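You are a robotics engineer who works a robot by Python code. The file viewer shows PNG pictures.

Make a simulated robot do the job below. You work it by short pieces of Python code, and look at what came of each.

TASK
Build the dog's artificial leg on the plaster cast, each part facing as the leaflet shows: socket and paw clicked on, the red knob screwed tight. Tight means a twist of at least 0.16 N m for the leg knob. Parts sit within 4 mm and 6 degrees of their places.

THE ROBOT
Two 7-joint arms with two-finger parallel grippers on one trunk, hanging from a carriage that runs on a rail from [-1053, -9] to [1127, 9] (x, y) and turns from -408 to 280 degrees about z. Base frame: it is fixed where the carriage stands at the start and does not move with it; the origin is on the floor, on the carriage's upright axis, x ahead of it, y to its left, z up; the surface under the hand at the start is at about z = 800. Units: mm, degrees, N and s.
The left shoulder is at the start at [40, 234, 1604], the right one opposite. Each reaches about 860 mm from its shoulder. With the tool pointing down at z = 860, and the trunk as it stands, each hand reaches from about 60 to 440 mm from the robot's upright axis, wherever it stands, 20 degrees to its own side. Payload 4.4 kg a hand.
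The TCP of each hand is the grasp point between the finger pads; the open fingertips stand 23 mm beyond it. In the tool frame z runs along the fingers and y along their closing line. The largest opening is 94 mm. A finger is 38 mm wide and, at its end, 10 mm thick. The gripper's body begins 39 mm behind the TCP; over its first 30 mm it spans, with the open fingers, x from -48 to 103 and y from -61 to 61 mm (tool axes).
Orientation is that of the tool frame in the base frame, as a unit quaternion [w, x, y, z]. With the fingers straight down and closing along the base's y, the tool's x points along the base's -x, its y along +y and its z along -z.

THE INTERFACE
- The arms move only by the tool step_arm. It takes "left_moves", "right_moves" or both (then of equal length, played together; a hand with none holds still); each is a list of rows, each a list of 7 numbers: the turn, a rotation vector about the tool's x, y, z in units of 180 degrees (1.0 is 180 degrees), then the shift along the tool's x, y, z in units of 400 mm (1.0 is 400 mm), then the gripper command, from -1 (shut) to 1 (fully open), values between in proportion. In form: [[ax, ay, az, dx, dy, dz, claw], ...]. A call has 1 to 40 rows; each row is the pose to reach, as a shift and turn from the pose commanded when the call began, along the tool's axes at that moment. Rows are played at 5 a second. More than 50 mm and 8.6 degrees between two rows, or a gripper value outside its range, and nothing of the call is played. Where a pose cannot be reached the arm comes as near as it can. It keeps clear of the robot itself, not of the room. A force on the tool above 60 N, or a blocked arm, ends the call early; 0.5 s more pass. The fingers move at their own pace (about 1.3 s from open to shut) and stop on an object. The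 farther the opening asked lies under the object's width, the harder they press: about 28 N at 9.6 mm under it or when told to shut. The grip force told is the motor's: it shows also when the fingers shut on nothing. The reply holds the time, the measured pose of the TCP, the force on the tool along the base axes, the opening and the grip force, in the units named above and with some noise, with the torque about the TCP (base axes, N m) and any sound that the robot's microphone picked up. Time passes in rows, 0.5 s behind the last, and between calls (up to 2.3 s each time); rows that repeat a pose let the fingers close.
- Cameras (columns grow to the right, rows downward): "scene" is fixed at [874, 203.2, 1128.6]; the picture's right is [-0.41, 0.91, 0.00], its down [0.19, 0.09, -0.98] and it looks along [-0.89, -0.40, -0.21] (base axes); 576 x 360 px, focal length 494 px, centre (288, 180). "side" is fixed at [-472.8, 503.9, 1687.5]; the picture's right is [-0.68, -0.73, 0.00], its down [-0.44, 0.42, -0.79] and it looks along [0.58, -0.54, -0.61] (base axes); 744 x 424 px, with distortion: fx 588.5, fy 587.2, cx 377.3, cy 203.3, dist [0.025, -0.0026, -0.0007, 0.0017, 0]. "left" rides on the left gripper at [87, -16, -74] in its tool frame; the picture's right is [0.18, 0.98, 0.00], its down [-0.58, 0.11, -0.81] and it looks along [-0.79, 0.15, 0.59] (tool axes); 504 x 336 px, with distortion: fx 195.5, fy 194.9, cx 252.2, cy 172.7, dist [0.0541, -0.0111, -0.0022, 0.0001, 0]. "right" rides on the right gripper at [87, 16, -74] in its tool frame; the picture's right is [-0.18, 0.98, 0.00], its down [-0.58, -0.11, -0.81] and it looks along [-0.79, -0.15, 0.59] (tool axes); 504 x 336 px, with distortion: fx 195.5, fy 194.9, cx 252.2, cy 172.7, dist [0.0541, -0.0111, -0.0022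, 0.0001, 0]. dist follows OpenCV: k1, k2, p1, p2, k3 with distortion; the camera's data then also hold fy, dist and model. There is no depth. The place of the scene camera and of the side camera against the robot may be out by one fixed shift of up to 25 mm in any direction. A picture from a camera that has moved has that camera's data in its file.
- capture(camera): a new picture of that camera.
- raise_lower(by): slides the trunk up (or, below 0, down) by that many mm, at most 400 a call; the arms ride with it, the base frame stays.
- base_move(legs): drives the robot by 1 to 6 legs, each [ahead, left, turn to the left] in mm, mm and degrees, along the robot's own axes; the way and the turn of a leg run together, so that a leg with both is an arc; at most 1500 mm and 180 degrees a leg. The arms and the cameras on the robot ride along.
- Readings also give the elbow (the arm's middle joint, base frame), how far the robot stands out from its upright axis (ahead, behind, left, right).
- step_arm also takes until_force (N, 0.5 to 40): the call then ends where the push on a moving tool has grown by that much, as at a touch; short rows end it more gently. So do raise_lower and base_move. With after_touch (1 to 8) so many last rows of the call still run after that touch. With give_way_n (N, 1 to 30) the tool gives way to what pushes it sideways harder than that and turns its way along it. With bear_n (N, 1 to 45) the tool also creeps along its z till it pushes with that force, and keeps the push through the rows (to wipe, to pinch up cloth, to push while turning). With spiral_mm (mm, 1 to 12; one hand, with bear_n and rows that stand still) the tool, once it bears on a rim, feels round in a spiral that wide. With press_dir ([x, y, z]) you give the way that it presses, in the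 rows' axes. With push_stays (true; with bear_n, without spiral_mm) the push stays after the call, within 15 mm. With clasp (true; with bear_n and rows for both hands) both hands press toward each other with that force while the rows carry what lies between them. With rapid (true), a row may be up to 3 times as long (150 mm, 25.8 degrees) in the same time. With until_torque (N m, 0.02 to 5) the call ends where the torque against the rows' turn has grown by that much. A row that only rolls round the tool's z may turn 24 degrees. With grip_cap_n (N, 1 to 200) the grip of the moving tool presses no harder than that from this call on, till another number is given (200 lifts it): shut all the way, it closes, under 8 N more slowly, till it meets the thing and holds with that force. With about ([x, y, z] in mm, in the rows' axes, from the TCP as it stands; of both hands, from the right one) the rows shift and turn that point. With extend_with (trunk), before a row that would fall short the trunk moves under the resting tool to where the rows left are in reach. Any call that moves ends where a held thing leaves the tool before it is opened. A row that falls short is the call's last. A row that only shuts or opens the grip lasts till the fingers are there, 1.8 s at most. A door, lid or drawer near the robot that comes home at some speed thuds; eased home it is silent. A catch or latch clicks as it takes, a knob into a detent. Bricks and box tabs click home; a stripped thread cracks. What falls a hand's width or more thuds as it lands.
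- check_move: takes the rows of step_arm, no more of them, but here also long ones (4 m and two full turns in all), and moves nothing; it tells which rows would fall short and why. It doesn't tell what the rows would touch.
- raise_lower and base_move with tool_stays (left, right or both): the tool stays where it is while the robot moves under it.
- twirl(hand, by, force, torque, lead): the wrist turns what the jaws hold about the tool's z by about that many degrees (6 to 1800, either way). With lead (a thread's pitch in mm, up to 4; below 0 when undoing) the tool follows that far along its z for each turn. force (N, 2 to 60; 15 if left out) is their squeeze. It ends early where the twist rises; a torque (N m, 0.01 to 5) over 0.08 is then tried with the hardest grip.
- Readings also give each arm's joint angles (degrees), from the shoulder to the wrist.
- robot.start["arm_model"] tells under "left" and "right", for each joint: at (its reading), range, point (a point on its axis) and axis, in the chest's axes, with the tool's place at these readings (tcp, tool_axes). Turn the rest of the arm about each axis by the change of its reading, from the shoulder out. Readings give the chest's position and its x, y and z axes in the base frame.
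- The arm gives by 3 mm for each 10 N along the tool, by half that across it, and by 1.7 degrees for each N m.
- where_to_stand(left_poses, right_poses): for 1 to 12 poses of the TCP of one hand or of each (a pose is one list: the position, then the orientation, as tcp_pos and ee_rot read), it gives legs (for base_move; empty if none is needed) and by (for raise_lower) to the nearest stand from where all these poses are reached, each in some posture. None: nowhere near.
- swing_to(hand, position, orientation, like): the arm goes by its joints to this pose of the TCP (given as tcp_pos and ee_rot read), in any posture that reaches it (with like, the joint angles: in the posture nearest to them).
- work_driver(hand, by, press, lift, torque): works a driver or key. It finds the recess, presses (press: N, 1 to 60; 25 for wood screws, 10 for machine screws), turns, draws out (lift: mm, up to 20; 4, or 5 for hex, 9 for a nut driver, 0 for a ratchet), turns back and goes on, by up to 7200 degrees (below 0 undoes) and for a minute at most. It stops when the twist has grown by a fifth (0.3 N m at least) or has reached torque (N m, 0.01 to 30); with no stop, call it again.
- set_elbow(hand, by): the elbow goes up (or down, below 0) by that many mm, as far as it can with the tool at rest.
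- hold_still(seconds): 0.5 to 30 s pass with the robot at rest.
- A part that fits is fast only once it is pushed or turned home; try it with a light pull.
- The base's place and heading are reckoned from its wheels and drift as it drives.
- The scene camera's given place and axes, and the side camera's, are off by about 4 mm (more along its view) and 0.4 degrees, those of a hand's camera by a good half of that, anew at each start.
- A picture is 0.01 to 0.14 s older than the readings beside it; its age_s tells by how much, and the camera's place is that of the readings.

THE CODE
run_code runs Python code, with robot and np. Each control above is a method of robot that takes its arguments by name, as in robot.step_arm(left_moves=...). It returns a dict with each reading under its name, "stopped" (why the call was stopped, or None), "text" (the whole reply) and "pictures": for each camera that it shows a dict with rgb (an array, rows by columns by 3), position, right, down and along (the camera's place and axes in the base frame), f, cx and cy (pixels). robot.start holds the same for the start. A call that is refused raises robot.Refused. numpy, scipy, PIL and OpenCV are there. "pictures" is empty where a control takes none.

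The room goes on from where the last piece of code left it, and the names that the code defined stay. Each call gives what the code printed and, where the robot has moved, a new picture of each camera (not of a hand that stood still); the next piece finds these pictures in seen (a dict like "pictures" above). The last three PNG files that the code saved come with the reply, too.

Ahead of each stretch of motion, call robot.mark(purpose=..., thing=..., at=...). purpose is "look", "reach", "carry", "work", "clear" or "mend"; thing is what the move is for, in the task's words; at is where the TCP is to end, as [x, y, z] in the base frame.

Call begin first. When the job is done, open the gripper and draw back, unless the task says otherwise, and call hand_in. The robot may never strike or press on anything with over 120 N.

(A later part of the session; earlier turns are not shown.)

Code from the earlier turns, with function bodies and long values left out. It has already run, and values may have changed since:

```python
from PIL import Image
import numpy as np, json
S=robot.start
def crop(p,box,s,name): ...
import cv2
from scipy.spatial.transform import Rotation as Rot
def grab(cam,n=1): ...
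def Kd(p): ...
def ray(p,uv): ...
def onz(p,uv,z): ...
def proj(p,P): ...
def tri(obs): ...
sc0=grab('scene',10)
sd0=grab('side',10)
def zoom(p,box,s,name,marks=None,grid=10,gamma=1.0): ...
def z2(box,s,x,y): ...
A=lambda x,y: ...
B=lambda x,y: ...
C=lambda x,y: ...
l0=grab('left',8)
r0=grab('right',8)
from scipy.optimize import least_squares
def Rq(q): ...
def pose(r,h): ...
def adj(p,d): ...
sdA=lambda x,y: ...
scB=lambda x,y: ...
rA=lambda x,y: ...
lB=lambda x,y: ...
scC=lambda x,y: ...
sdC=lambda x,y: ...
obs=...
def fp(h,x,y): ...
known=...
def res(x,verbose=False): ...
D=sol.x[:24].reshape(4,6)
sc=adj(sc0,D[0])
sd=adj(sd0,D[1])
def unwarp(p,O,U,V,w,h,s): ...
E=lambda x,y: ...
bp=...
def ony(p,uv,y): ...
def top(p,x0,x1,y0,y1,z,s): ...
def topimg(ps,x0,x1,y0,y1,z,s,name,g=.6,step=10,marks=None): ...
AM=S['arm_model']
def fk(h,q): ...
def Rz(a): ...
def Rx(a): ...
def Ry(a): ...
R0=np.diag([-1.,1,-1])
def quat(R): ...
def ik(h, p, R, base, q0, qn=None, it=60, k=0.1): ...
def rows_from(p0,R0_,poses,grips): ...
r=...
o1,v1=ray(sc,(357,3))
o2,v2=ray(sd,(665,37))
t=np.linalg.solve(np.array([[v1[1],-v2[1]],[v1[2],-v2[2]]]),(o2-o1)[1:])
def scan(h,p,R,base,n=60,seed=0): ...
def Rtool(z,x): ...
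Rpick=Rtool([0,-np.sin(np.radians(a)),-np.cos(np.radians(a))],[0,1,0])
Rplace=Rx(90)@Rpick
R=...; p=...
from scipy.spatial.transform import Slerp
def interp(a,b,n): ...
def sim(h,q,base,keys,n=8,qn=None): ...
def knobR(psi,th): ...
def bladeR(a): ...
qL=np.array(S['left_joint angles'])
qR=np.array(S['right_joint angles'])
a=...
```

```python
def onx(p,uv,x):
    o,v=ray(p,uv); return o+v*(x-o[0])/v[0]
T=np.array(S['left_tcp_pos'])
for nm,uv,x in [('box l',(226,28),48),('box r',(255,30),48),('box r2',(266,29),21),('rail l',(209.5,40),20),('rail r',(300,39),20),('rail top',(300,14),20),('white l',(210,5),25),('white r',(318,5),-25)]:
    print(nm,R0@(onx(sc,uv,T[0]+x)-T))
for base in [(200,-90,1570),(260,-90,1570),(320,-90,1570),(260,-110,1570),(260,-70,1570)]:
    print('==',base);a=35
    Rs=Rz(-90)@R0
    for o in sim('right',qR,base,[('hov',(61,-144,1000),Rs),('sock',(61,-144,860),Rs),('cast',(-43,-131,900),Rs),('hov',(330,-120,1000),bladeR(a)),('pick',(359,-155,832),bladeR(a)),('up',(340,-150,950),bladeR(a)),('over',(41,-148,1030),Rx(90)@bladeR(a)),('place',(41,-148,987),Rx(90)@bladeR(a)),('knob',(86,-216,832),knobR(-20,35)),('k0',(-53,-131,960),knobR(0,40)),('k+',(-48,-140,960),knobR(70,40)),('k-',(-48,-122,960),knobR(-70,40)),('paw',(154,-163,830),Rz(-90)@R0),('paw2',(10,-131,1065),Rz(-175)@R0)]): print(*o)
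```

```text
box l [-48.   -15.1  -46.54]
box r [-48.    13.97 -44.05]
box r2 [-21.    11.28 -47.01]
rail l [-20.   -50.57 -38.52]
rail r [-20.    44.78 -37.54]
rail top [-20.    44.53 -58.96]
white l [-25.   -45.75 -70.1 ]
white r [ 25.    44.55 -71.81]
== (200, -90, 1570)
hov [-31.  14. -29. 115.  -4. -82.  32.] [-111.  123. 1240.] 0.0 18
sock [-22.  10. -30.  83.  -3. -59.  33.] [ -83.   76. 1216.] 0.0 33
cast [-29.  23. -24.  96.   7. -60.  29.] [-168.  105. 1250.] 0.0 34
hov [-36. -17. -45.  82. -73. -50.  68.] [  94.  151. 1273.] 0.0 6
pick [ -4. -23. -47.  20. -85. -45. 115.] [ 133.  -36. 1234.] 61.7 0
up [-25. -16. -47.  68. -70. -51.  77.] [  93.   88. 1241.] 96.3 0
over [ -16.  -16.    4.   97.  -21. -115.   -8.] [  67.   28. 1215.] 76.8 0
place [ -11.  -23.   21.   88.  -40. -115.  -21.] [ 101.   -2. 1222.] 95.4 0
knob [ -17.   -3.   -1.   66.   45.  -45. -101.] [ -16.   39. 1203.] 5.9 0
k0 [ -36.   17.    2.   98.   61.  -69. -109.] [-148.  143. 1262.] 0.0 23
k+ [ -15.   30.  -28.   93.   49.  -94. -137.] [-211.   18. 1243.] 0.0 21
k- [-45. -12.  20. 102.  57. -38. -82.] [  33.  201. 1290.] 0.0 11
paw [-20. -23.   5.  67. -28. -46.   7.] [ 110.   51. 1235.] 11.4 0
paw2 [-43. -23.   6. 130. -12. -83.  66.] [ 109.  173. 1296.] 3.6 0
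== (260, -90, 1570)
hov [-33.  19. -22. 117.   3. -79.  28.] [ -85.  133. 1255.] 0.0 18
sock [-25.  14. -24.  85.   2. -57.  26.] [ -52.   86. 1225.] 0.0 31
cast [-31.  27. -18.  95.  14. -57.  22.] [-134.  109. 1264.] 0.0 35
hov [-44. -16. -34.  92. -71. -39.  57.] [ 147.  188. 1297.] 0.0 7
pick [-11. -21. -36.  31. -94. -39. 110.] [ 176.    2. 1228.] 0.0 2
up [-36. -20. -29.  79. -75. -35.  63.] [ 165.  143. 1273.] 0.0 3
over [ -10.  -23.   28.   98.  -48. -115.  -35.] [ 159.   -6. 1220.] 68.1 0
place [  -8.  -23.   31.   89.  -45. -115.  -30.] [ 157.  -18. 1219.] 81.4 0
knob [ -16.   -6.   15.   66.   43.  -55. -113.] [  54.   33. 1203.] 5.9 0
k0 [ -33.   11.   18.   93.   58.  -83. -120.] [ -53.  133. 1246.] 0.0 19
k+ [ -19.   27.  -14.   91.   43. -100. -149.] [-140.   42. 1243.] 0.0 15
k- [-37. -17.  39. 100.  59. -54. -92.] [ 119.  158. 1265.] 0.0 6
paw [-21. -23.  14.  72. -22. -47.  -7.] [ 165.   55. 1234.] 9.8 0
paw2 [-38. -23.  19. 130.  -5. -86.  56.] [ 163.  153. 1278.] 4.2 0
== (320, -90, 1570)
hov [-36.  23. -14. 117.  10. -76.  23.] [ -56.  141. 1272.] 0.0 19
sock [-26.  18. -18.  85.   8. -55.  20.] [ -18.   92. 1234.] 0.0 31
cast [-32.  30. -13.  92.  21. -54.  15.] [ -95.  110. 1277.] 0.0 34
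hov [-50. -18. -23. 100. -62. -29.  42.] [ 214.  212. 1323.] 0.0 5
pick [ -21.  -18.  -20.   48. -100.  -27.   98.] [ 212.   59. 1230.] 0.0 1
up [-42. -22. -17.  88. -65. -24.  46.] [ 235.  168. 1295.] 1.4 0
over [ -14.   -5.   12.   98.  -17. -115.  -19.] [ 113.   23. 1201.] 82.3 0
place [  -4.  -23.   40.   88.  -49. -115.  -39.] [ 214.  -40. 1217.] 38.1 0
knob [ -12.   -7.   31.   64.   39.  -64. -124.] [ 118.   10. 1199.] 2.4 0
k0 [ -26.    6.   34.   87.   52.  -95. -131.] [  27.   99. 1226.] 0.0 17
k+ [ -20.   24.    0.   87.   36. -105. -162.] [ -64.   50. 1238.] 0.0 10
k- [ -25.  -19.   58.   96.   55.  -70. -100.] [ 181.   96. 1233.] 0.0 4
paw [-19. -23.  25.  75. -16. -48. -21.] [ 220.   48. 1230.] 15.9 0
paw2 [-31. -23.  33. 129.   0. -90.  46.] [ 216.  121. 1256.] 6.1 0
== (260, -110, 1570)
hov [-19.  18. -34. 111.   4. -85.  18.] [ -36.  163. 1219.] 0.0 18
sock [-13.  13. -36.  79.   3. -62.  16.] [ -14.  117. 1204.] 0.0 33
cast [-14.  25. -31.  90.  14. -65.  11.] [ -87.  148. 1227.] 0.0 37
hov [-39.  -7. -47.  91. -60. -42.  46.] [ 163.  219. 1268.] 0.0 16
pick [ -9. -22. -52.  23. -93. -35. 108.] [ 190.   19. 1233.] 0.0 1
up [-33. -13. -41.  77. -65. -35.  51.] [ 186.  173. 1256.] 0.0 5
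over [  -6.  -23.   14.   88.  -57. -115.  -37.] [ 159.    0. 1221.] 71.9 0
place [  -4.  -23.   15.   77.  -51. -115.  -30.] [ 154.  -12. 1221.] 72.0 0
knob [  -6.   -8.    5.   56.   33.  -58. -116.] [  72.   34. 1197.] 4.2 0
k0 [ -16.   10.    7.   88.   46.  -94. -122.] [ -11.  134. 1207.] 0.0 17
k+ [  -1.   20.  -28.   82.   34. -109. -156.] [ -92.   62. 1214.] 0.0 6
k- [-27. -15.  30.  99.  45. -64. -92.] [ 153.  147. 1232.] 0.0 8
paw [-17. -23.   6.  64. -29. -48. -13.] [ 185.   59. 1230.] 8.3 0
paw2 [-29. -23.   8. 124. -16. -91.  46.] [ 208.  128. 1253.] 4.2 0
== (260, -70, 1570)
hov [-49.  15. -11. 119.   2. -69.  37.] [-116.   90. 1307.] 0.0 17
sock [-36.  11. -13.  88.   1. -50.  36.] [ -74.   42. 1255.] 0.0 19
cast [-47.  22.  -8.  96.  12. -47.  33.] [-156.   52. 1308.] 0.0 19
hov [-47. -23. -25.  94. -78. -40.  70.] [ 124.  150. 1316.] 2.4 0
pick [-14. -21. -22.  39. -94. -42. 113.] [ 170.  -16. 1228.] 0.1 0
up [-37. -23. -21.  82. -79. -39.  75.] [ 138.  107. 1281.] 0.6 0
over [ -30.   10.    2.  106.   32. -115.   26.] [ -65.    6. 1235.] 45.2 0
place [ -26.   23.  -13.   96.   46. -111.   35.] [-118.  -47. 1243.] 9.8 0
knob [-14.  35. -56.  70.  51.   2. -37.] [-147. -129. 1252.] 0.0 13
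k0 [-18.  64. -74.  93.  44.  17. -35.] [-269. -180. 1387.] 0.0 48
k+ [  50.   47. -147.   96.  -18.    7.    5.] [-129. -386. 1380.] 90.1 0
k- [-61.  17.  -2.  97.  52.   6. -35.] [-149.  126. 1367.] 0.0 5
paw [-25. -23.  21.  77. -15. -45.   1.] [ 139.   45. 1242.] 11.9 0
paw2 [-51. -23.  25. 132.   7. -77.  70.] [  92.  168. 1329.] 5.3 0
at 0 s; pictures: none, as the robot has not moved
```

```python
for base in [(130,-120,1570),(180,-125,1570),(200,-140,1570),(280,-150,1570)]:
    print('==',base);a=30
    Rs=Rz(-90)@R0
    for o in sim('left',qL,base,[('hov',(330,-120,1050),bladeR(0)),('hov',(359,-110,950),bladeR(a)),('pick',(359,-155,832),bladeR(a)),('up',(300,-150,980),Rx(20)@bladeR(a)),('over',(41,-148,1030),Rx(90)@bladeR(a)),('place',(41,-148,987),Rx(90)@bladeR(a)),('paw',(154,-163,830),Rz(-90)@R0),('paw2',(10,-131,1065),Rz(-175)@R0)],n=6): print('L',*o)
    for o in sim('right',qR,base,[('hov',(61,-144,1000),Rs),('sock',(61,-144,860),Rs),('cast',(-43,-131,900),Rs),('knob',(86,-216,832),knobR(-20,35)),('k0',(-53,-131,960),knobR(0,40)),('k+',(-48,-140,960),knobR(70,40)),('k-',(-48,-122,960),knobR(-70,40))],n=6): print('R',*o)
```

```text
== (130, -120, 1570)
L hov [-54.  36. -28. 129.  -5. -68.  76.] [ 611.  -53. 1364.] 0.0 12
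L hov [-57.  18. -22. 100. -59. -40. 102.] [ 545.   45. 1349.] 0.0 9
L pick [-39.  13. -21.  72. -69. -29. 115.] [ 482.   -7. 1268.] 0.0 12
L up [-47.  26. -27. 115. -16. -60.  74.] [ 558.  -25. 1315.] 0.0 19
L over [  -8.   -1.  -26.   87.   47. -113.   63.] [ 306. -117. 1196.] 0.0 2
L place [  -6.   -2.  -27.   77.   46. -107.   58.] [ 297. -130. 1195.] 0.0 3
L paw [-19.   7. -36.  73.  -7. -54.  70.] [ 386.  -83. 1208.] 0.0 15
L paw2 [  -0.    9.  -67.  109.    3. -101.   13.] [ 332. -176. 1196.] 0.0 14
R hov [-15.   5. -52. 102.  -8. -88.  22.] [ -63.  156. 1203.] 0.0 17
R sock [ -9.   1. -51.  69.  -8. -63.  24.] [ -55.  107. 1197.] 0.0 24
R cast [-10.  13. -46.  87.   2. -70.  17.] [-128.  152. 1202.] 0.0 26
R knob [ 15.   3. -86.  47.  69. -23. -70.] [-134.  -11. 1208.] 0.0 26
R k0 [ 24.  36. -90.  91.  77. -38. -79.] [-330.   67. 1279.] 0.0 33
R k+ [  40.   18. -107.   79.   81.  -74. -123.] [-282.  -70. 1283.] 0.0 40
R k- [-23.  26. -41. 100.   8. -27.  -7.] [-163.  251. 1242.] 0.0 43
== (180, -125, 1570)
L hov [-50.  30. -33. 129.  -8. -73.  80.] [ 628.  -73. 1337.] 0.0 14
L hov [-52.  17. -31. 100. -59. -50. 106.] [ 582.   -0. 1327.] 0.0 13
L pick [-36.  13. -30.  72. -64. -40. 119.] [ 518.  -47. 1257.] 0.0 16
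L up [-44.  22. -32. 114. -19. -65.  80.] [ 580.  -55. 1295.] 0.0 22
L over [  -6.   -5.  -24.   83.   46. -110.   65.] [ 316. -134. 1197.] 0.0 5
L place [  -3.   -5.  -25.   73.   45. -104.   59.] [ 306. -147. 1197.] 0.0 6
L paw [-16.   3. -36.  70.  -8. -55.  75.] [ 397. -105. 1203.] 0.0 18
L paw2 [   3.    4.  -66.  104.    5. -101.   17.] [ 329. -195. 1196.] 0.0 14
R hov [-12.   9. -50. 103.  -4. -89.  16.] [ -29.  168. 1200.] 0.0 18
R sock [ -7.   4. -50.  71.  -3. -64.  17.] [ -20.  121. 1195.] 0.0 27
R cast [ -6.  15. -45.  85.   7. -70.  10.] [ -88.  161. 1203.] 0.0 29
R knob [ 14.   4. -76.  45.  72. -31. -85.] [ -88.   17. 1208.] 0.0 27
R k0 [ 20.  36. -78.  87.  80. -51. -92.] [-262.  116. 1271.] 0.0 34
R k+ [  36.   19.  -97.   75.   74.  -83. -133.] [-234.  -18. 1275.] 0.0 32
R k- [-17.  30. -42.  99.  23. -28. -19.] [-131.  258. 1242.] 0.0 40
== (200, -140, 1570)
L hov [-56.  26. -32. 128. -14. -69.  93.] [ 623. -145. 1356.] 0.0 10
L hov [-55.  11. -31.  97. -63. -56. 119.] [ 575.  -64. 1333.] 0.0 9
L pick [-38.   9. -29.  69. -65. -46. 131.] [ 509. -103. 1262.] 0.0 14
L up [-49.  18. -29. 113. -24. -64.  93.] [ 578. -118. 1311.] 0.0 17
L over [  -9.    2.  -21.   89.   55. -101.   72.] [ 341. -188. 1195.] 0.0 14
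L place [ -6.   1. -21.  79.  55. -96.  66.] [ 327. -194. 1194.] 0.0 15
L paw [-19.   4. -32.  72.  -8. -54.  86.] [ 400. -150. 1207.] 0.0 25
L paw2 [   3.    9.  -60.  107.    7. -101.   27.] [ 314. -248. 1197.] 0.0 14
R hov [ -6.   6. -56.  98.  -1. -90.   7.] [  23.  179. 1195.] 0.0 17
R sock [ -1.   0. -56.  65.  -1. -64.   7.] [  27.  131. 1195.] 0.0 23
R cast [  2.  10. -52.  78.   8. -71.  -1.] [ -34.  166. 1198.] 0.0 25
R knob [  16.   -8.  -69.   29.   71.  -40. -105.] [ -13.   19. 1221.] 0.0 15
R k0 [  23.   23.  -72.   76.   76.  -67. -102.] [-171.  153. 1246.] 0.0 23
R k+ [  36.    7.  -94.   62.   67.  -92. -145.] [-160.   23. 1267.] 0.0 23
R k- [ -5.  27. -50.  93.  38. -34. -37.] [ -70.  271. 1224.] 0.0 28
== (280, -150, 1570)
L hov [-50.  17. -34. 126. -16. -77.  98.] [ 635. -173. 1317.] 0.0 13
L hov [-47.   6. -36.  96. -58. -68. 121.] [ 597. -113. 1298.] 0.0 16
L pick [-33.   5. -33.  68. -58. -55. 133.] [ 529. -144. 1243.] 0.0 21
L up [-43.  12. -32. 112. -24. -71.  99.] [ 593. -160. 1280.] 0.0 23
L over [ -4.  -1. -15.  84.  55. -98.  75.] [ 348. -211. 1195.] 0.0 17
L place [ -1.  -2. -15.  73.  55. -93.  68.] [ 334. -217. 1195.] 0.0 18
L paw [-13.  -0. -29.  67.  -8. -56.  93.] [ 406. -178. 1199.] 0.0 23
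L paw2 [   9.    6.  -55.  100.   10. -100.   31.] [ 305. -270. 1202.] 0.0 15
R hov [  3.   7. -56.  93.   7. -89.  -4.] [  85.  180. 1197.] 0.0 17
R sock [  6.  -0. -57.  59.   6. -62.  -6.] [  92.  129. 1200.] 0.0 23
R cast [ 12.   7. -53.  66.  15. -69. -14.] [  34.  151. 1207.] 0.0 24
R knob [  24.  -20.  -58.    2.   72.  -46. -129.] [  70.  -29. 1266.] 25.5 0
R k0 [  28.   12.  -63.   57.   72.  -81. -119.] [ -58.  135. 1247.] 0.7 8
R k+ [  38.   -3.  -88.   42.   58.  -96. -166.] [ -47.   23. 1279.] 0.0 6
R k- [  5.  21. -45.  82.  55. -45. -60.] [  28.  254. 1215.] 0.0 21
at 0 s; pictures: none, as the robot has not moved
```

```python
from scipy.interpolate import CubicSpline, PchipInterpolator
from scipy.spatial.transform import RotationSpline
last=S
def state():
    global last
    last=robot.capture(camera='scene'); return last
def gcmd(w): return float(np.clip(w/94.*2-1,-1,1))
def path(keys,n=None,vmax=42,wmax=7.6,ease=True):
    # keys: [(p,R),...] incl. start; smooth curve, eased timing
    P=np.array([k[0] for k in keys],float);Rs=Rot.from_matrix([k[1] for k in keys])
    d=[max(np.linalg.norm(P[i+1]-P[i])/vmax,np.degrees((Rs[i].inv()*Rs[i+1]).magnitude())/wmax,1e-3) for i in range(len(P)-1)]
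    s=np.r_[0,np.cumsum(d)]
    cs=PchipInterpolator(s,P) if len(P)>2 else (lambda u:P[0]+np.outer(u/s[-1],P[1]-P[0]))
    sl=Slerp(s,Rs)
    def gen(n):
        v=np.ones(n)
        if ease and n>=4: v[0]=v[-1]=.4;v[1]=v[-2]=.8
        u=np.minimum(np.cumsum(v)/v.sum()*s[-1],s[-1])
        return list(zip(cs(u),sl(u).as_matrix()))
    if n: return gen(n)
    n=max(1,int(np.ceil(s[-1])))
    while True:
        g=gen(n);a=[keys[0]]+g
        if all(np.linalg.norm(a[i+1][0]-a[i][0])<=vmax*1.1 and np.degrees(Rot.from_matrix(a[i][1].T@a[i+1][1]).magnitude())<=wmax*1.08 for i in range(n)): return g
        n+=1
def show(r,hs=('left','right')):
    print('t',r.get('t'),'stopped:',r['stopped'])
    for h in hs:
        p,R=pose(r,h);print(h,p,'z',R[:,2],'x',R[:,0],'F',r[h+'_force'],'T',r[h+'_torque'],'w',r[h+'_width'],r[h+'_gripper_force'],'\n   q',r[h+'_joint angles'],'elb',r[h+'_elbow'])
    std=('t','left_','right_','trunk travel','robot x','stands out','chest')
    for l in r['text'].split('\n'):
        if not l.startswith(('t:','left_','right_','trunk travel','robot x','stands out','chest')): print('  >',l)
BX,BH=185,-128
def rel(p,R): return Rz(-BH)@(np.array(p,float)-[BX,0,0]),Rz(-BH)@R
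tR=rel((110,-150,1060),Rz(-192)@R0); tL=rel((345,-125,1070),bladeR(8))
print(tR[0],tL[0])
pL,RL=pose(S,'left');pR,RR=pose(S,'right')
gl=path([(pL,RL),((300,150,1100),Rz(12)@R0),tL]);n=len(gl);gr=path([(pR,RR),tR],n=n)
rowsL=rows_from(pL,RL,gl,[1]*n);rowsR=rows_from(pR,RR,gr,[1]*n)
print(n,robot.check_move(left_moves=rowsL,right_moves=rowsR)['text'])
for o in sim('right',qR,(0,0,1602),[('t',*g) for g in gr[::3]+gr[-1:]],n=2): print(*o)
for o in sim('left',qL,(0,0,1602),[('t',*g) for g in gl[::3]+gl[-1:]],n=2): print(*o)
```

```text
[ 164.38   33.25 1060.  ] [  -0.    203.04 1070.  ]
14 every row is in reach
t [ -18.   33.   -3.  124.   30. -100.   22.] [ -31. -434. 1292.] 0.0 15
t [ -20.   21.  -11.  127.   15. -102.   38.] [ -52. -362. 1261.] 0.0 13
t [ -23.    8.  -20.  124.   -1. -100.   53.] [ -80. -276. 1248.] 0.0 14
t [-27.  -4. -27. 117. -15. -94.  69.] [-106. -193. 1258.] 0.0 18
t [-31. -15. -31. 106. -27. -85.  86.] [-120. -123. 1281.] 0.0 8
t [-31. -16. -31. 104. -28. -84.  89.] [-121. -114. 1284.] 0.0 7
t [ 19.   0. -40.  84.  12. -98.  41.] [ 183.  217. 1255.] 0.0 17
t [   5.   13.  -35.  104.   14. -101.   45.] [  96.  301. 1236.] 0.0 14
t [-12.  21. -31. 119.  10. -97.  53.] [  -7.  352. 1248.] 0.0 16
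t [-33.  25. -29. 127.  -1. -85.  65.] [-123.  381. 1297.] 0.0 17
t [-53.  26. -29. 126. -18. -68.  80.] [-219.  384. 1375.] 0.0 13
t [-56.  25. -29. 125. -20. -65.  82.] [-231.  381. 1387.] 0.0 10
at 0 s; pictures: scene, side
```

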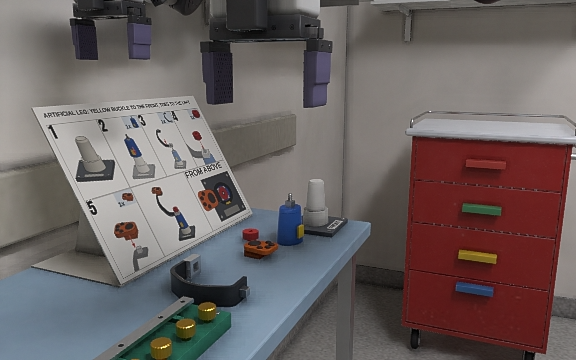

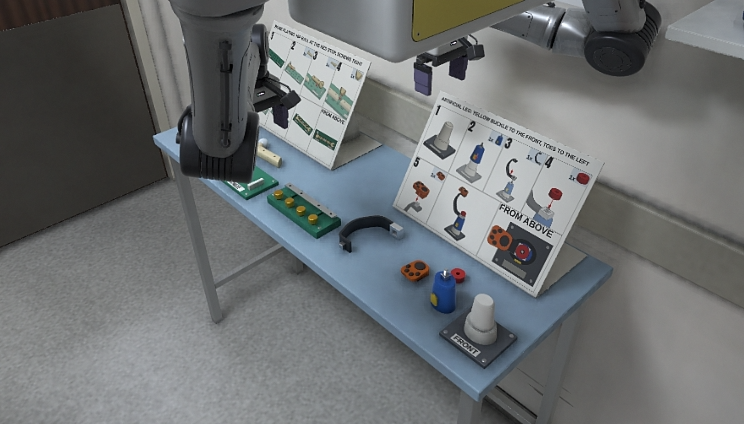

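```python
gr=path([(pR,RR),((262,-170,1105),Rz(-28)@R0),tR],n=n)
rowsR=rows_from(pR,RR,gr,[1]*n)
robot.mark(purpose='reach',thing='socket',at=[110,-150,1000])
r=robot.step_arm(left_moves=rowsL,right_moves=rowsR);show(r);print(r['stands out'],r['chest position'])
```

```text
t 3.3 stopped: None
left [   1.3  204.4 1068.6] z [ 0.11  0.08 -0.99] x [-0.78 -0.61 -0.13] F [-0.3, -0.9, -0.5] T [-0.01, -0.01, -0.02] w 94.2 0.1 
   q [-56.4, 24.8, -27.3, 125.0, -19.4, -64.4, 80.8] elb [-234.6, 376.9, 1385.8]
right [ 163.5   34.8 1058.7] z [ 0.  0. -1.] x [-0.44  0.9   0.  ] F [-0.5, -0.7, -0.7] T [-0.01, 0.0, -0.01] w 94.2 0.0 
   q [-25.3, -8.2, -39.2, 103.4, -21.6, -88.0, 98.9] elb [-93.7, -160.5, 1260.8]
  > left joints allow a turn about the tool's z of: [340.0, -100.0]
  > right joints allow a turn about the tool's z of: [0.0, -360.0]
[263.0, 316.0, 455.0, 299.0] [0.2, -0.3, 1602.0]
at 3 s; pictures: scene, right, left, side
```

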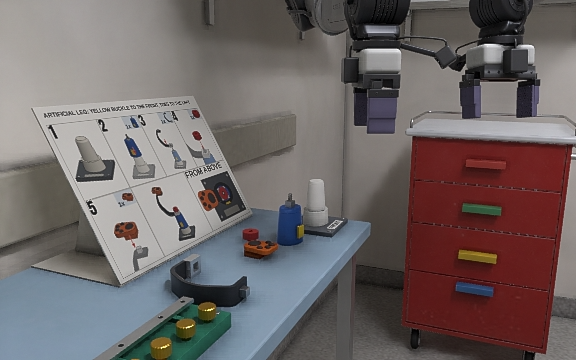

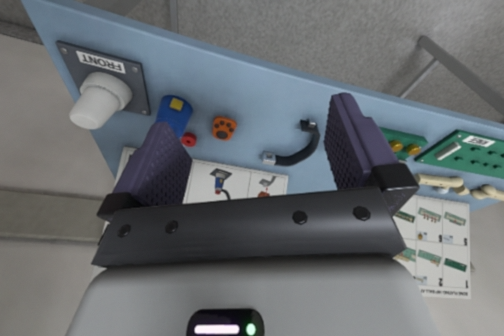

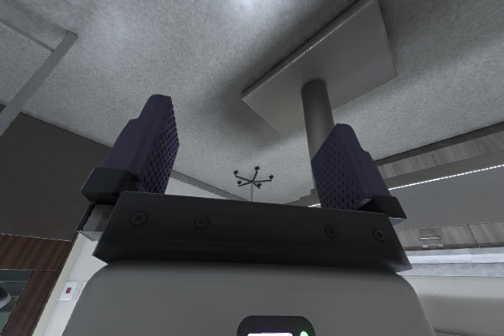

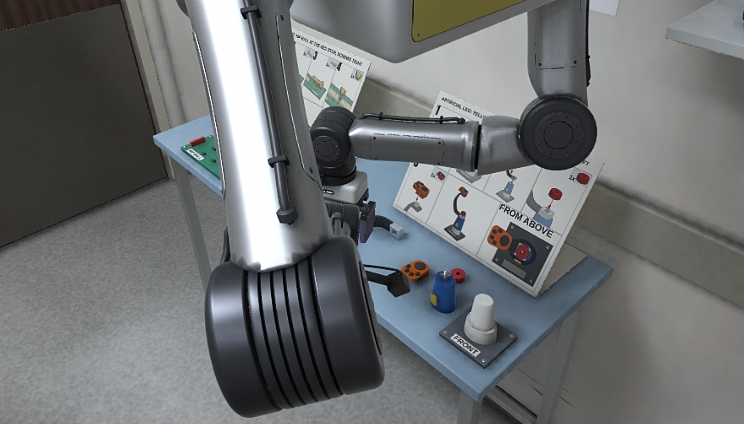

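```python
r1=grab('right',6); st1=state()
robot.mark(purpose='reach',thing='socket',at=[110,-150,1000])
r=robot.base_move(legs=[[BX,0,0],[0,0,BH]]);show(r);print(r['robot x, y, heading'])
if not r['stopped']:
    r=robot.raise_lower(by=-60);show(r);print(r['chest position'],r['chest axes'])
```

```text
t 10.7 stopped: None
left [ 338.8 -125.2 1068.1] z [-0.   -0.13 -0.99] x [ 0.    0.99 -0.13] F [0.7, -0.5, 0.1] T [0.03, 0.0, 0.0] w 94.2 0.1 
   q [-56.4, 24.8, -27.3, 125.0, -19.3, -64.5, 80.7] elb [619.5, -47.4, 1391.6]
right [ 103.5 -148.6 1058.3] z [ 0. -0. -1.] x [ 0.98 -0.2   0.  ] F [-0.3, -0.1, -0.1] T [0.01, 0.0, 0.04] w 94.2 0.1 
   q [-23.8, -6.4, -41.1, 103.5, -19.9, -88.9, 101.4] elb [94.4, 174.3, 1256.8]
[174.8, 1.7, -127.8]
t 12.0 stopped: None
left [ 338.6 -124.4 1009.6] z [-0.   -0.13 -0.99] x [ 0.    0.99 -0.13] F [0.0, -0.6, 0.1] T [-0.01, -0.02, -0.03] w 94.2 0.1 
   q [-56.4, 24.8, -27.3, 125.2, -19.3, -64.6, 80.6] elb [620.1, -46.1, 1329.0]
right [ 103.7 -149.2  999.4] z [ 0. -0. -1.] x [ 0.98 -0.2   0.  ] F [0.0, 0.2, 0.2] T [0.0, 0.01, 0.0] w 94.2 0.1 
   q [-23.8, -6.4, -41.2, 103.6, -19.9, -89.1, 101.4] elb [93.8, 177.0, 1194.9]
[178.1, 1.9, 1544.1] [[-0.6136, -0.7896, 0.0], [0.7896, -0.6136, 0.0], [0.0, 0.0, 1.0]]
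at 12 s; pictures: scene, right, left, side
```

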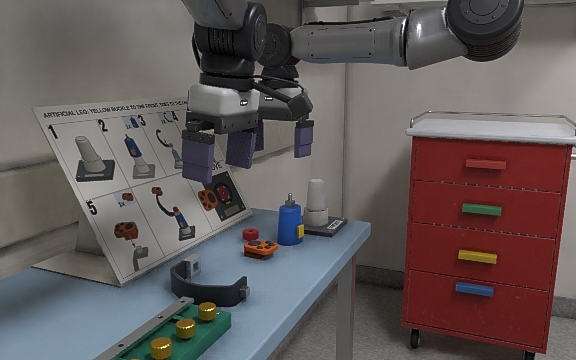

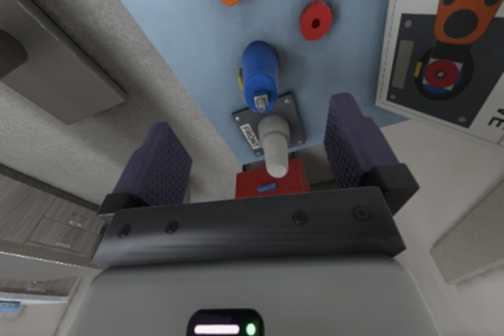

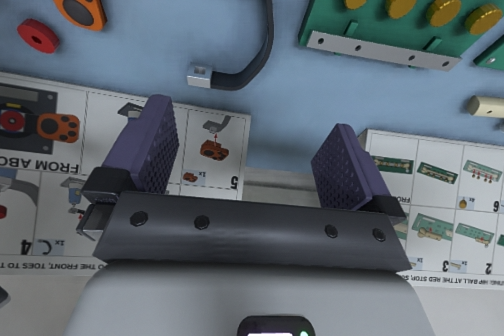

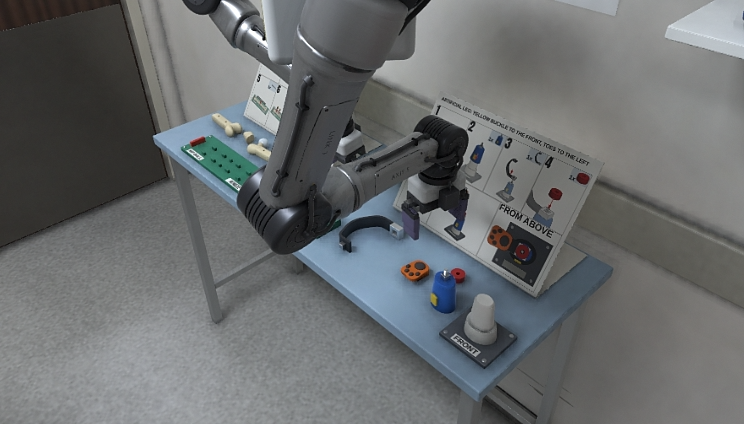

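```python
def grab(cam,n=6):
    rs=[robot.capture(camera=cam) for i in range(n)]
    ps=[r['pictures'][cam] for r in rs]
    p=dict(ps[-1]); p['rgb']=np.clip(np.mean([q['rgb'].astype(float) for q in ps],0)+.5,0,255).astype(np.uint8)
    for k in('position','right','down','along'): p[k]=np.mean([q[k] for q in ps],0)
    p['cam']=cam
    if 'left_tcp_pos' in rs[0]:
        for h in('left','right'):
            p[h+'_pose']=(np.mean([r[h+'_tcp_pos'] for r in rs],0),Rot.from_matrix([Rq(r[h+'_ee_rot']) for r in rs]).mean().as_matrix())
            p[h+'_w']=np.mean([r[h+'_width'] for r in rs])
    return p
t=robot.capture(camera='right');print(t.keys())
r2=grab('right');l2=grab('left');sc2=grab('scene');sd2=grab('side')
print([robot.capture(camera='right')['pictures']['right']['position'] for i in range(4)])
zoom(r2,(215,0,345,185),7,'a.png',gamma=.7)
zoom(l2,(0,0,504,150),3,'b.png',gamma=.7,grid=20)
zoom(r1,(45,30,245,160),7,'c.png',gamma=.7)
```

```text
dict_keys(['stopped', 'text', 'taken', 'pictures'])
[array([ 185.6, -180.5, 1075.2]), array([ 185.6, -180.5, 1075.2]), array([ 185.6, -180.5, 1075.2]), array([ 185.6, -180.5, 1075.2])]
at 12 s; pictures: a.png, b.png, c.png
```

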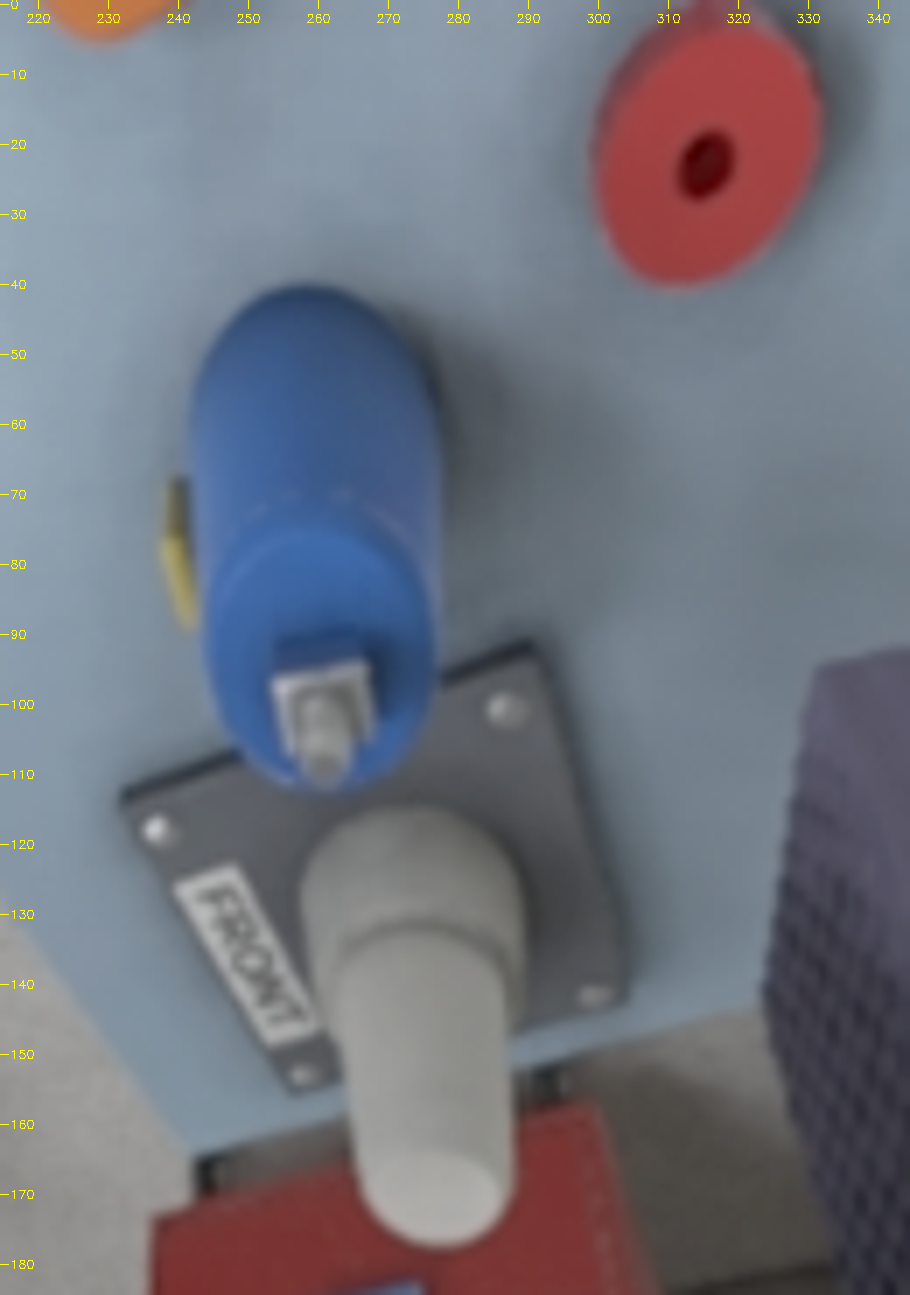

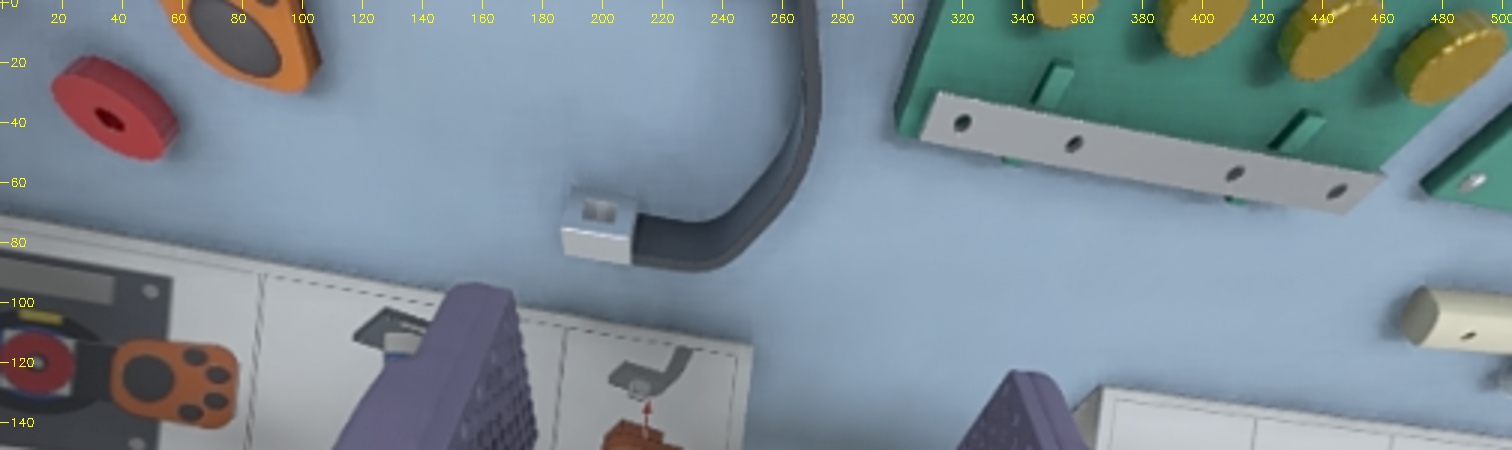

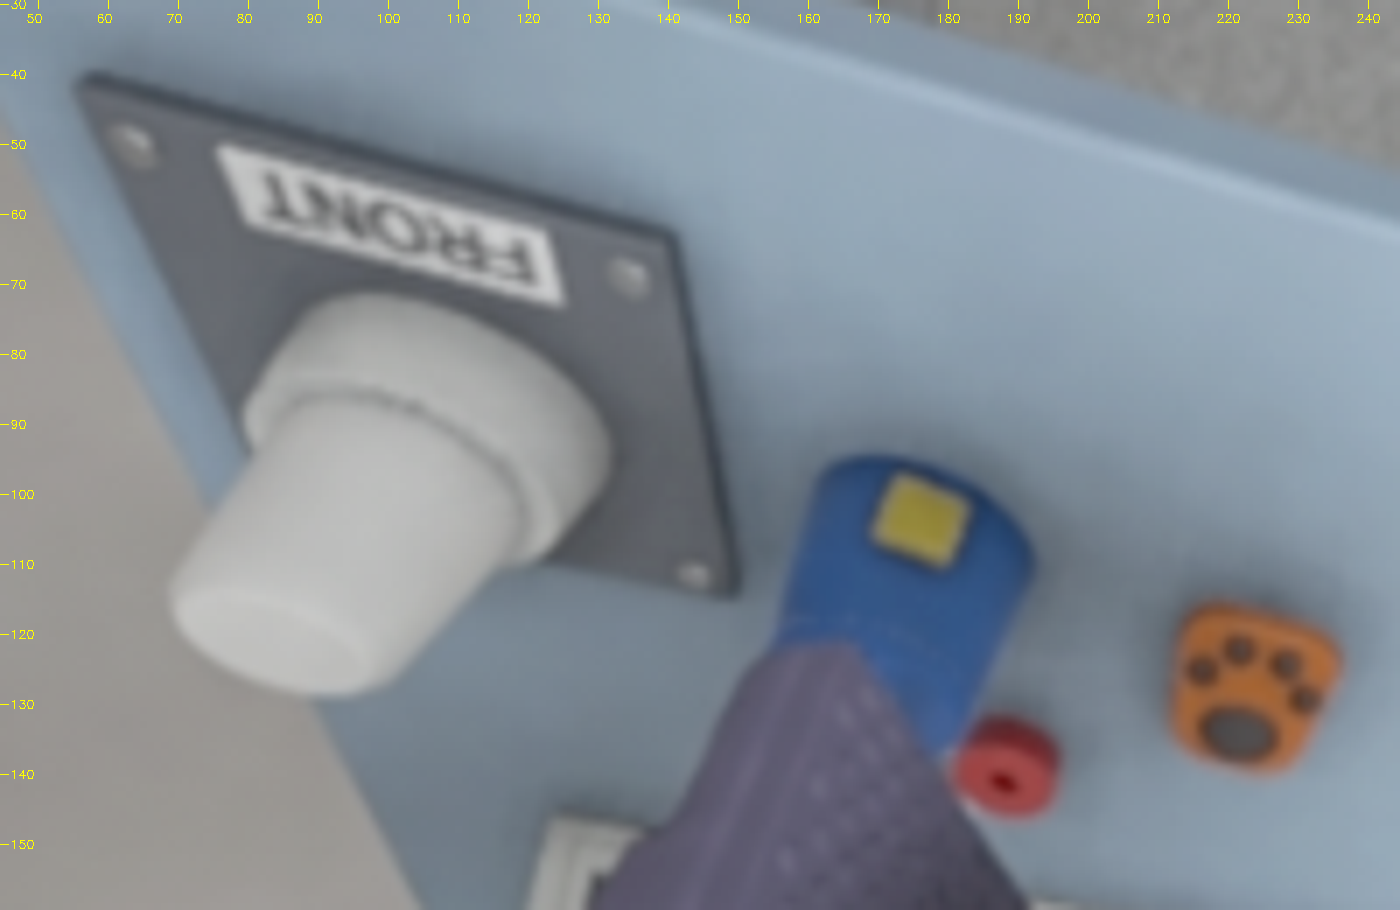

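```python
ra=lambda x,y:z2((215,0),7,x,y); rc=lambda x,y:z2((45,30),7,x,y); lb=lambda x,y:z2((0,0),3,x,y)
l0['cam']='left';r0['cam']='right';r1['cam']='right';sc0['cam']='scene';sd0['cam']='side'
views={'scene':(sc0,None),'side':(sd0,None),'left':(l0,0),'right':(r0,0),'r1':(r1,0),'r2':(r2,1),'l2':(l2,1)}
def add(k,v,uv): obs.setdefault(k,{})[v]=uv
for k,xy in {'screwFL':(157,830),'screwBL':(507,709),'screwBR':(595,995),'screwFR':(303,1074),'knobtop':(706,165),'casttop':(433,1198),'studtop':(326,765),'lab++':(175,883),'lab+-':(236,863),'lab--':(316,1033),'lab-+':(272,1050)}.items(): add(k,'r2',ra(*xy))
for k,xy in {'screwFR':(134,146),'screwFL':(628,277),'screwBL':(694,576),'lab-+':(215,145),'lab++':(546,229),'lab+-':(566,308),'lab--':(246,224),'knobtop':(1004,781),'bigpad':(1240,734),'toe4':(1201,670),'toe3':(1239,651),'toe2':(1286,665),'toe1':(1304,699),'casttop':(275,640)}.items(): add(k,'r1',rc(*xy))
for k,xy in {'lab++':(545,795),'lab+-':(590,750),'lab--':(821,918),'lab-+':(777,965),'screwBR':(1092,772)}.items(): add(k,'side',C(*xy))
for k,xy in {'lab+-':(871,526),'lab++':(940,533),'lab-+':(1020,461),'lab--':(957,449)}.items(): add(k,'scene',A(*xy))
for k,(a,b) in bp.items():
    if k.startswith('hub top') or k=='hole': add(k,'scene',a);add(k,'side',b)
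for k,xy in {'H1':(963,123),'H2':(1074,144),'H3':(1235,173),'H4':(1337,191),'knobtop':(110,119),'S3':(1472,182),'hub top -x+y':(561,229),'hub top +x+y':(632,235),'hub top +x-y':(632,263),'hub top -x-y':(565,256),'hole':(599,210)}.items(): add(k,'l2',lb(*xy))
known2=[(c,uv,P,0) for c,uv,P in known]
def mount(p,d):
    M=np.stack([p['right'],p['down'],p['along']],1)
    return adj(p,np.r_[M@d[:3],M@d[3:]])
def epo(p,e):
    q=dict(p);R=Rz(e[2]);q['position']=R@p['position']+[e[0],e[1],0]
    for k in('right','down','along'): q[k]=R@p[k]
    return q
def BA(verbose=True):
    global CAL,PT,sc,sd,VW
    vn=[v for v in views if views[v][1] is not None];pn=[k for k in obs if len(obs[k])>1]
    def unpack(x):
        G=x[:24].reshape(4,6);e=x[24:27];N=x[27:27+6*len(vn)].reshape(-1,6);X=x[27+6*len(vn):].reshape(-1,3)
        cs={'scene':adj(sc0,G[0]),'side':adj(sd0,G[1])}
        for i,v in enumerate(vn):
            p,ep=views[v];q=adj(mount(p,G[2 if p['cam']=='left' else 3]),N[i])
            cs[v]=epo(q,e) if ep==0 else q
        return G,e,N,X,cs
    byv={v:[(j,obs[k][v]) for j,k in enumerate(pn) if v in obs[k]] for v in views}
    def res(x,vb=False):
        G,e,N,X,cs=unpack(x);r=[]
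        for v,l in byv.items():
            if not l: continue
            E_=proj(cs[v],X[[j for j,_ in l]])-np.array([u for _,u in l]);r.append(E_.ravel()/.3)
            if vb:
                for (j,_),ee in zip(l,E_):
                    if np.abs(ee).max()>.6: print('  res',pn[j],v,ee)
        for c,uv,P,ep in known2:
            PP=Rz(e[2])@P+[e[0],e[1],0] if ep==0 else P
            ee=proj(cs[c],PP)[0]-uv;r.append(ee/.9)
            if vb and ep: print('  known',c,ee)
        r+=[G[:2,:3].ravel()/15,G[:2,3:].ravel()/.4,G[2:,:3].ravel()/2,G[2:,3:].ravel()/.3,e/[6,4,1],N[:,:3].ravel()/.7,N[:,3:].ravel()/.12]
        return np.concatenate(r)
    x0=np.zeros(27+6*len(vn));x0[:12]=D[:2].ravel()
    cs=unpack(np.r_[x0,np.zeros(3)])[4]
    X0=np.array([tri([(cs[c],uv) for c,uv in obs[k].items()])[0] for k in pn])
    s=least_squares(res,np.r_[x0,X0.ravel()],loss='soft_l1',f_scale=2)
    G,e,N,X,cs=unpack(s.x);CAL=G;PT=dict(zip(pn,X));VW=cs;sc=cs['scene'];sd=cs['side']
    if verbose: res(s.x,True);print(G,e);print(dict(zip(vn,N)))
BA()
for k,X in PT.items(): print(k,X)
def cal(p):
    c=p['cam']
    return adj(p,CAL[0]) if c=='scene' else adj(p,CAL[1]) if c=='side' else mount(p,CAL[2 if c=='left' else 3])
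```

```text
res hub top -x-y scene [-0.58 -0.67]
  res hole scene [0.74 0.29]
  res lab-+ r2 [-0.11 -0.73]
  res hub top -x-y l2 [ 0.09 -0.64]
[[20.72 14.01 -9.02  0.3   0.02 -0.33]
 [16.7  12.77 -6.78 -0.04 -0.33  0.15]
 [ 0.1  -0.47  0.31  0.09  0.14  0.11]
 [ 1.78  0.29  1.54  0.14  0.08 -0.2 ]] [ 0.6   2.14 -0.22]
{'left': array([ 0.14,  0.1 , -0.05,  0.02, -0.02,  0.04]), 'right': array([ 0.03, -0.12, -0.35, -0.05,  0.01, -0.04]), 'r1': array([ 0.13, -0.2 ,  0.59, -0.05,  0.04,  0.01]), 'r2': array([ 0.01, -0.26, -0.29, -0.11, -0.02,  0.06]), 'l2': array([-0.09,  0.14, -0.03,  0.04, -0.  , -0.03])}
K1 [424.04 -95.82 839.67]
K2 [468.95 -95.48 839.1 ]
K3 [514.   -95.11 839.18]
K4 [560.42 -95.73 836.98]
H1 [ 413.31 -139.6   832.27]
H2 [ 458.23 -139.37  832.39]
H3 [ 526.34 -138.96  832.19]
H4 [ 571.46 -138.6   832.11]
S1 [402.27 -94.75 820.5 ]
S2 [642.93 -53.06 811.07]
S3 [ 644.52 -135.92  810.52]
casttop [ -42.09 -128.01  900.97]
studtop [  61.75 -142.26  894.88]
knobtop [  86.52 -214.27  819.28]
bigpad [ 154.58 -170.8   822.86]
plate FL top [ 10.98 -74.47 810.16]
plate FR top [-96.89 -75.05 809.89]
screwFL [  3.31 -82.3  812.44]
screwFR [-88.66 -83.13 812.12]
toe1 [ 171.   -151.97  823.11]
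toe2 [ 163.58 -140.22  823.58]
toe3 [ 149.84 -139.5   823.33]
toe4 [ 140.84 -149.38  823.06]
lf_tl [ 360.25 -440.27 1065.79]
lf_tr [ -59.59 -436.18 1065.91]
screwBL [   3.76 -164.54  812.51]
screwBR [ -87.75 -165.62  812.25]
lab++ [-13.15 -78.06 810.65]
lab+- [-12.3  -94.45 811.33]
lab-- [-73.05 -93.76 812.65]
lab-+ [-74.18 -79.08 811.16]
hub top +x+y [ 290.61 -211.94  830.06]
hub top -x+y [ 260.   -214.22  830.91]
hub top -x-y [ 260.36 -227.22  830.96]
hub top +x-y [ 290.58 -226.02  830.  ]
hole [ 274.49 -213.07  815.47]
at 12 s; pictures: none, as the robot has not moved
```

```python
from scipy.ndimage import map_coordinates, gaussian_filter
from scipy.spatial import ConvexHull
TH=np.linspace(0,2*np.pi,48,endpoint=False)
def ell(a,b,z): return np.stack([a*np.cos(TH),b*np.sin(TH),np.full(48,z,float)],1)
def box(x0,x1,y0,y1,z0,z1): return np.array([[x,y,z] for x in(x0,x1) for y in(y0,y1) for z in(z0,z1)],float)
def inside(hull,uv,m=0): return (uv@hull.equations[:,:2].T+hull.equations[:,2]).max(1)<m
def sil(p,parts,step=1.2,occ=None,use=None):
    U=[proj(p,v) for v in parts];H=[ConvexHull(u) for u in U];out=[]
    for k,(u,h) in enumerate(zip(U,H)):
        if use is not None and k not in use: continue
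        vs=h.vertices;L=np.linalg.norm(u[np.roll(vs,-1)]-u[vs],axis=1);cum=np.r_[0,np.cumsum(L)]
        for s in np.arange(step/2,cum[-1],step):
            m=np.searchsorted(cum,s)-1;i,j=vs[m],vs[(m+1)%len(vs)];t=(s-cum[m])/L[m];q=u[i]*(1-t)+u[j]*t;d=(u[j]-u[i])/L[m]
            if not(2<q[0]<p['rgb'].shape[1]-3 and 2<q[1]<p['rgb'].shape[0]-3): continue
            if any(inside(H[o],q[None],1.0)[0] for o in (occ.get(k,[]) if occ else range(len(H))) if o!=k): continue
            out.append((k,i,j,t,q,np.array([d[1],-d[0]])))
    return out
def edge(p,q,n,rng=2.5):
    if '_f' not in p: p['_f']=p['rgb'].astype(float)
    s=np.arange(-rng-1,rng+1.01,.25);uv=q+s[:,None]*n;t=np.array([-n[1],n[0]])
    c=sum(np.stack([map_coordinates(p['_f'][...,k],[(uv+o*t)[:,1],(uv+o*t)[:,0]],order=1,mode='nearest') for k in range(3)],1) for o in(-.6,0,.6))/3
    g=np.linalg.norm(c[4:]-c[:-4],axis=1);s=s[2:-2];i=np.argmax(g*np.exp(-.5*(s/(rng*1.3))**2))
    if i<2 or i>len(g)-3 or g[i]<7: return None
    lo,hi=max(0,i-3),min(len(g),i+4);w=np.maximum(g[lo:hi]-.6*g[i],0)
    return q+n*(w@s[lo:hi]/w.sum()),min(g[i]/25,1)
def fit(model,x0,sig,vs,masks=None,its=(2.5,2,1.5,1.2),occ=None,use=None,step=1.2):
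    x0=np.array(x0,float);x=x0.copy();sig=np.array(sig,float)
    for rng in its:
        parts=model(x);data=[]
        for vi,p in enumerate(vs):
            l=[]
            for k,i,j,t,q,n in sil(p,parts,step,occ,use):
                if masks and masks[vi] and not masks[vi](q): continue
                e=edge(p,q,n,rng)
                if e: l.append((k,i,j,t,e[0],n,e[1]))
            off=np.r_[0,np.cumsum([len(v) for v in parts])]
            data.append((np.array([off[a[0]]+a[1] for a in l]),np.array([off[a[0]]+a[2] for a in l]),np.array([a[3] for a in l]),np.array([a[4] for a in l]),np.array([a[5] for a in l]),np.array([a[6] for a in l])))
        def res(x,split=False):
            V=np.vstack(model(x));r=[]
            for p,(i,j,t,e,n,w) in zip(vs,data):
                if len(i)==0: continue
                u=proj(p,V);q=u[i]*(1-t[:,None])+u[j]*t[:,None];r.append(((q-e)*n).sum(1)*(1 if split else w/.3))
            return r if split else np.concatenate(r+[(x-x0)/sig])
        s=least_squares(res,x,loss='cauchy',f_scale=1.5,x_scale=sig);x=s.x
    print('fit',x,'n,med',[(len(r),round(float(np.median(np.abs(r))),2)) for r in res(x,True)])
    return x
def overlay(vs,parts,name,size=560,g=.7,pad=8,occ=None):
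    ims=[]
    for p in vs:
        u=proj(p,np.vstack(parts));c=(u.min(0)+u.max(0))/2;h=int((u.max(0)-u.min(0)).max()/2+pad);x0,y0=int(c[0])-h,int(c[1])-h;s=size/(2*h)
        im=np.array(Image.fromarray((255*(p['rgb']/255.)**g).astype(np.uint8)).crop((x0,y0,x0+2*h,y0+2*h)).resize((size,size),Image.BICUBIC)).copy()
        for k,i,j,t,q,n in sil(p,parts,7/s,occ if occ is not None else {}):
            cv2.circle(im,(int(round((q[0]+.5-x0)*s)),int(round((q[1]+.5-y0)*s))),1,(0,255,0),-1)
        ims.append(im)
    if len(ims)==4: im=np.vstack([np.hstack(ims[:2]),np.hstack(ims[2:])])
    else: im=np.hstack(ims)
    Image.fromarray(im).save(name)
def place(parts,p,R): return [v@R.T+p for v in parts]
def castm(x):
    return place([np.vstack([ell(x[3],x[4],810.5),ell(x[5],x[6],x[7])]),np.vstack([ell(x[8],x[9],x[7]),ell(x[10],x[11],x[12]-3),ell(x[10]-2,x[11]-2,x[12])])],[x[0],x[1],0],Rz(x[2]))
V4=[sc,sd,VW['r1'],VW['r2']]
xc=fit(castm,[-42.3,-128.5,.5,32,24,29,22,840,23,17,19,14,901],[2,2,1]+[4]*10,V4,its=(3,2.5,2,1.5,1.2))
overlay(V4,castm(xc),'a.png')
def sockparts(x):
    return [np.vstack([ell(x[0],x[1],0),ell(x[2],x[3],x[4]-3),ell(x[2]-2,x[3]-2,x[4])]),box(-x[5],x[5],-x[5],x[5],x[4],x[6]),np.vstack([ell(x[7],x[7],x[6]),ell(x[7],x[7],x[8]-1.5),ell(x[7]-1.2,x[7]-1.2,x[8])]),box(-x[9],x[9],x[10]-4,x[10],x[11],x[12])]
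def sockm(x): return place(sockparts(x[3:]),[x[0],x[1],801],Rz(x[2]))
xs=fit(sockm,[61.7,-142.3,-12,28,22,23,17,68,7,80,4,94,9,25,12,36],[2,2,6]+[3]*13,V4,masks=[None,None,lambda q:q[1]<118 or(q[0]>179 and q[1]<130),None],its=(3,2.5,2,1.5,1.2),occ={0:[1,2,3],1:[2],2:[],3:[]})
overlay(V4,sockm(xs),'b.png')
```

```text
fit [ -42.76 -129.33    1.86   31.83   25.84   30.64   24.55  839.64   24.62   20.21   19.05   15.51  900.41] n,med [(100, 0.21), (109, 0.21), (150, 0.12), (127, 0.17)]
fit [  61.8  -142.33  -10.94   28.86   23.38   23.26   18.97   69.39    7.13   80.03    3.98   96.34    7.98   26.73   13.5    35.81] n,med [(144, 0.2), (136, 0.27), (101, 0.1), (232, 0.22)]
at 12 s; pictures: a.png, b.png
```

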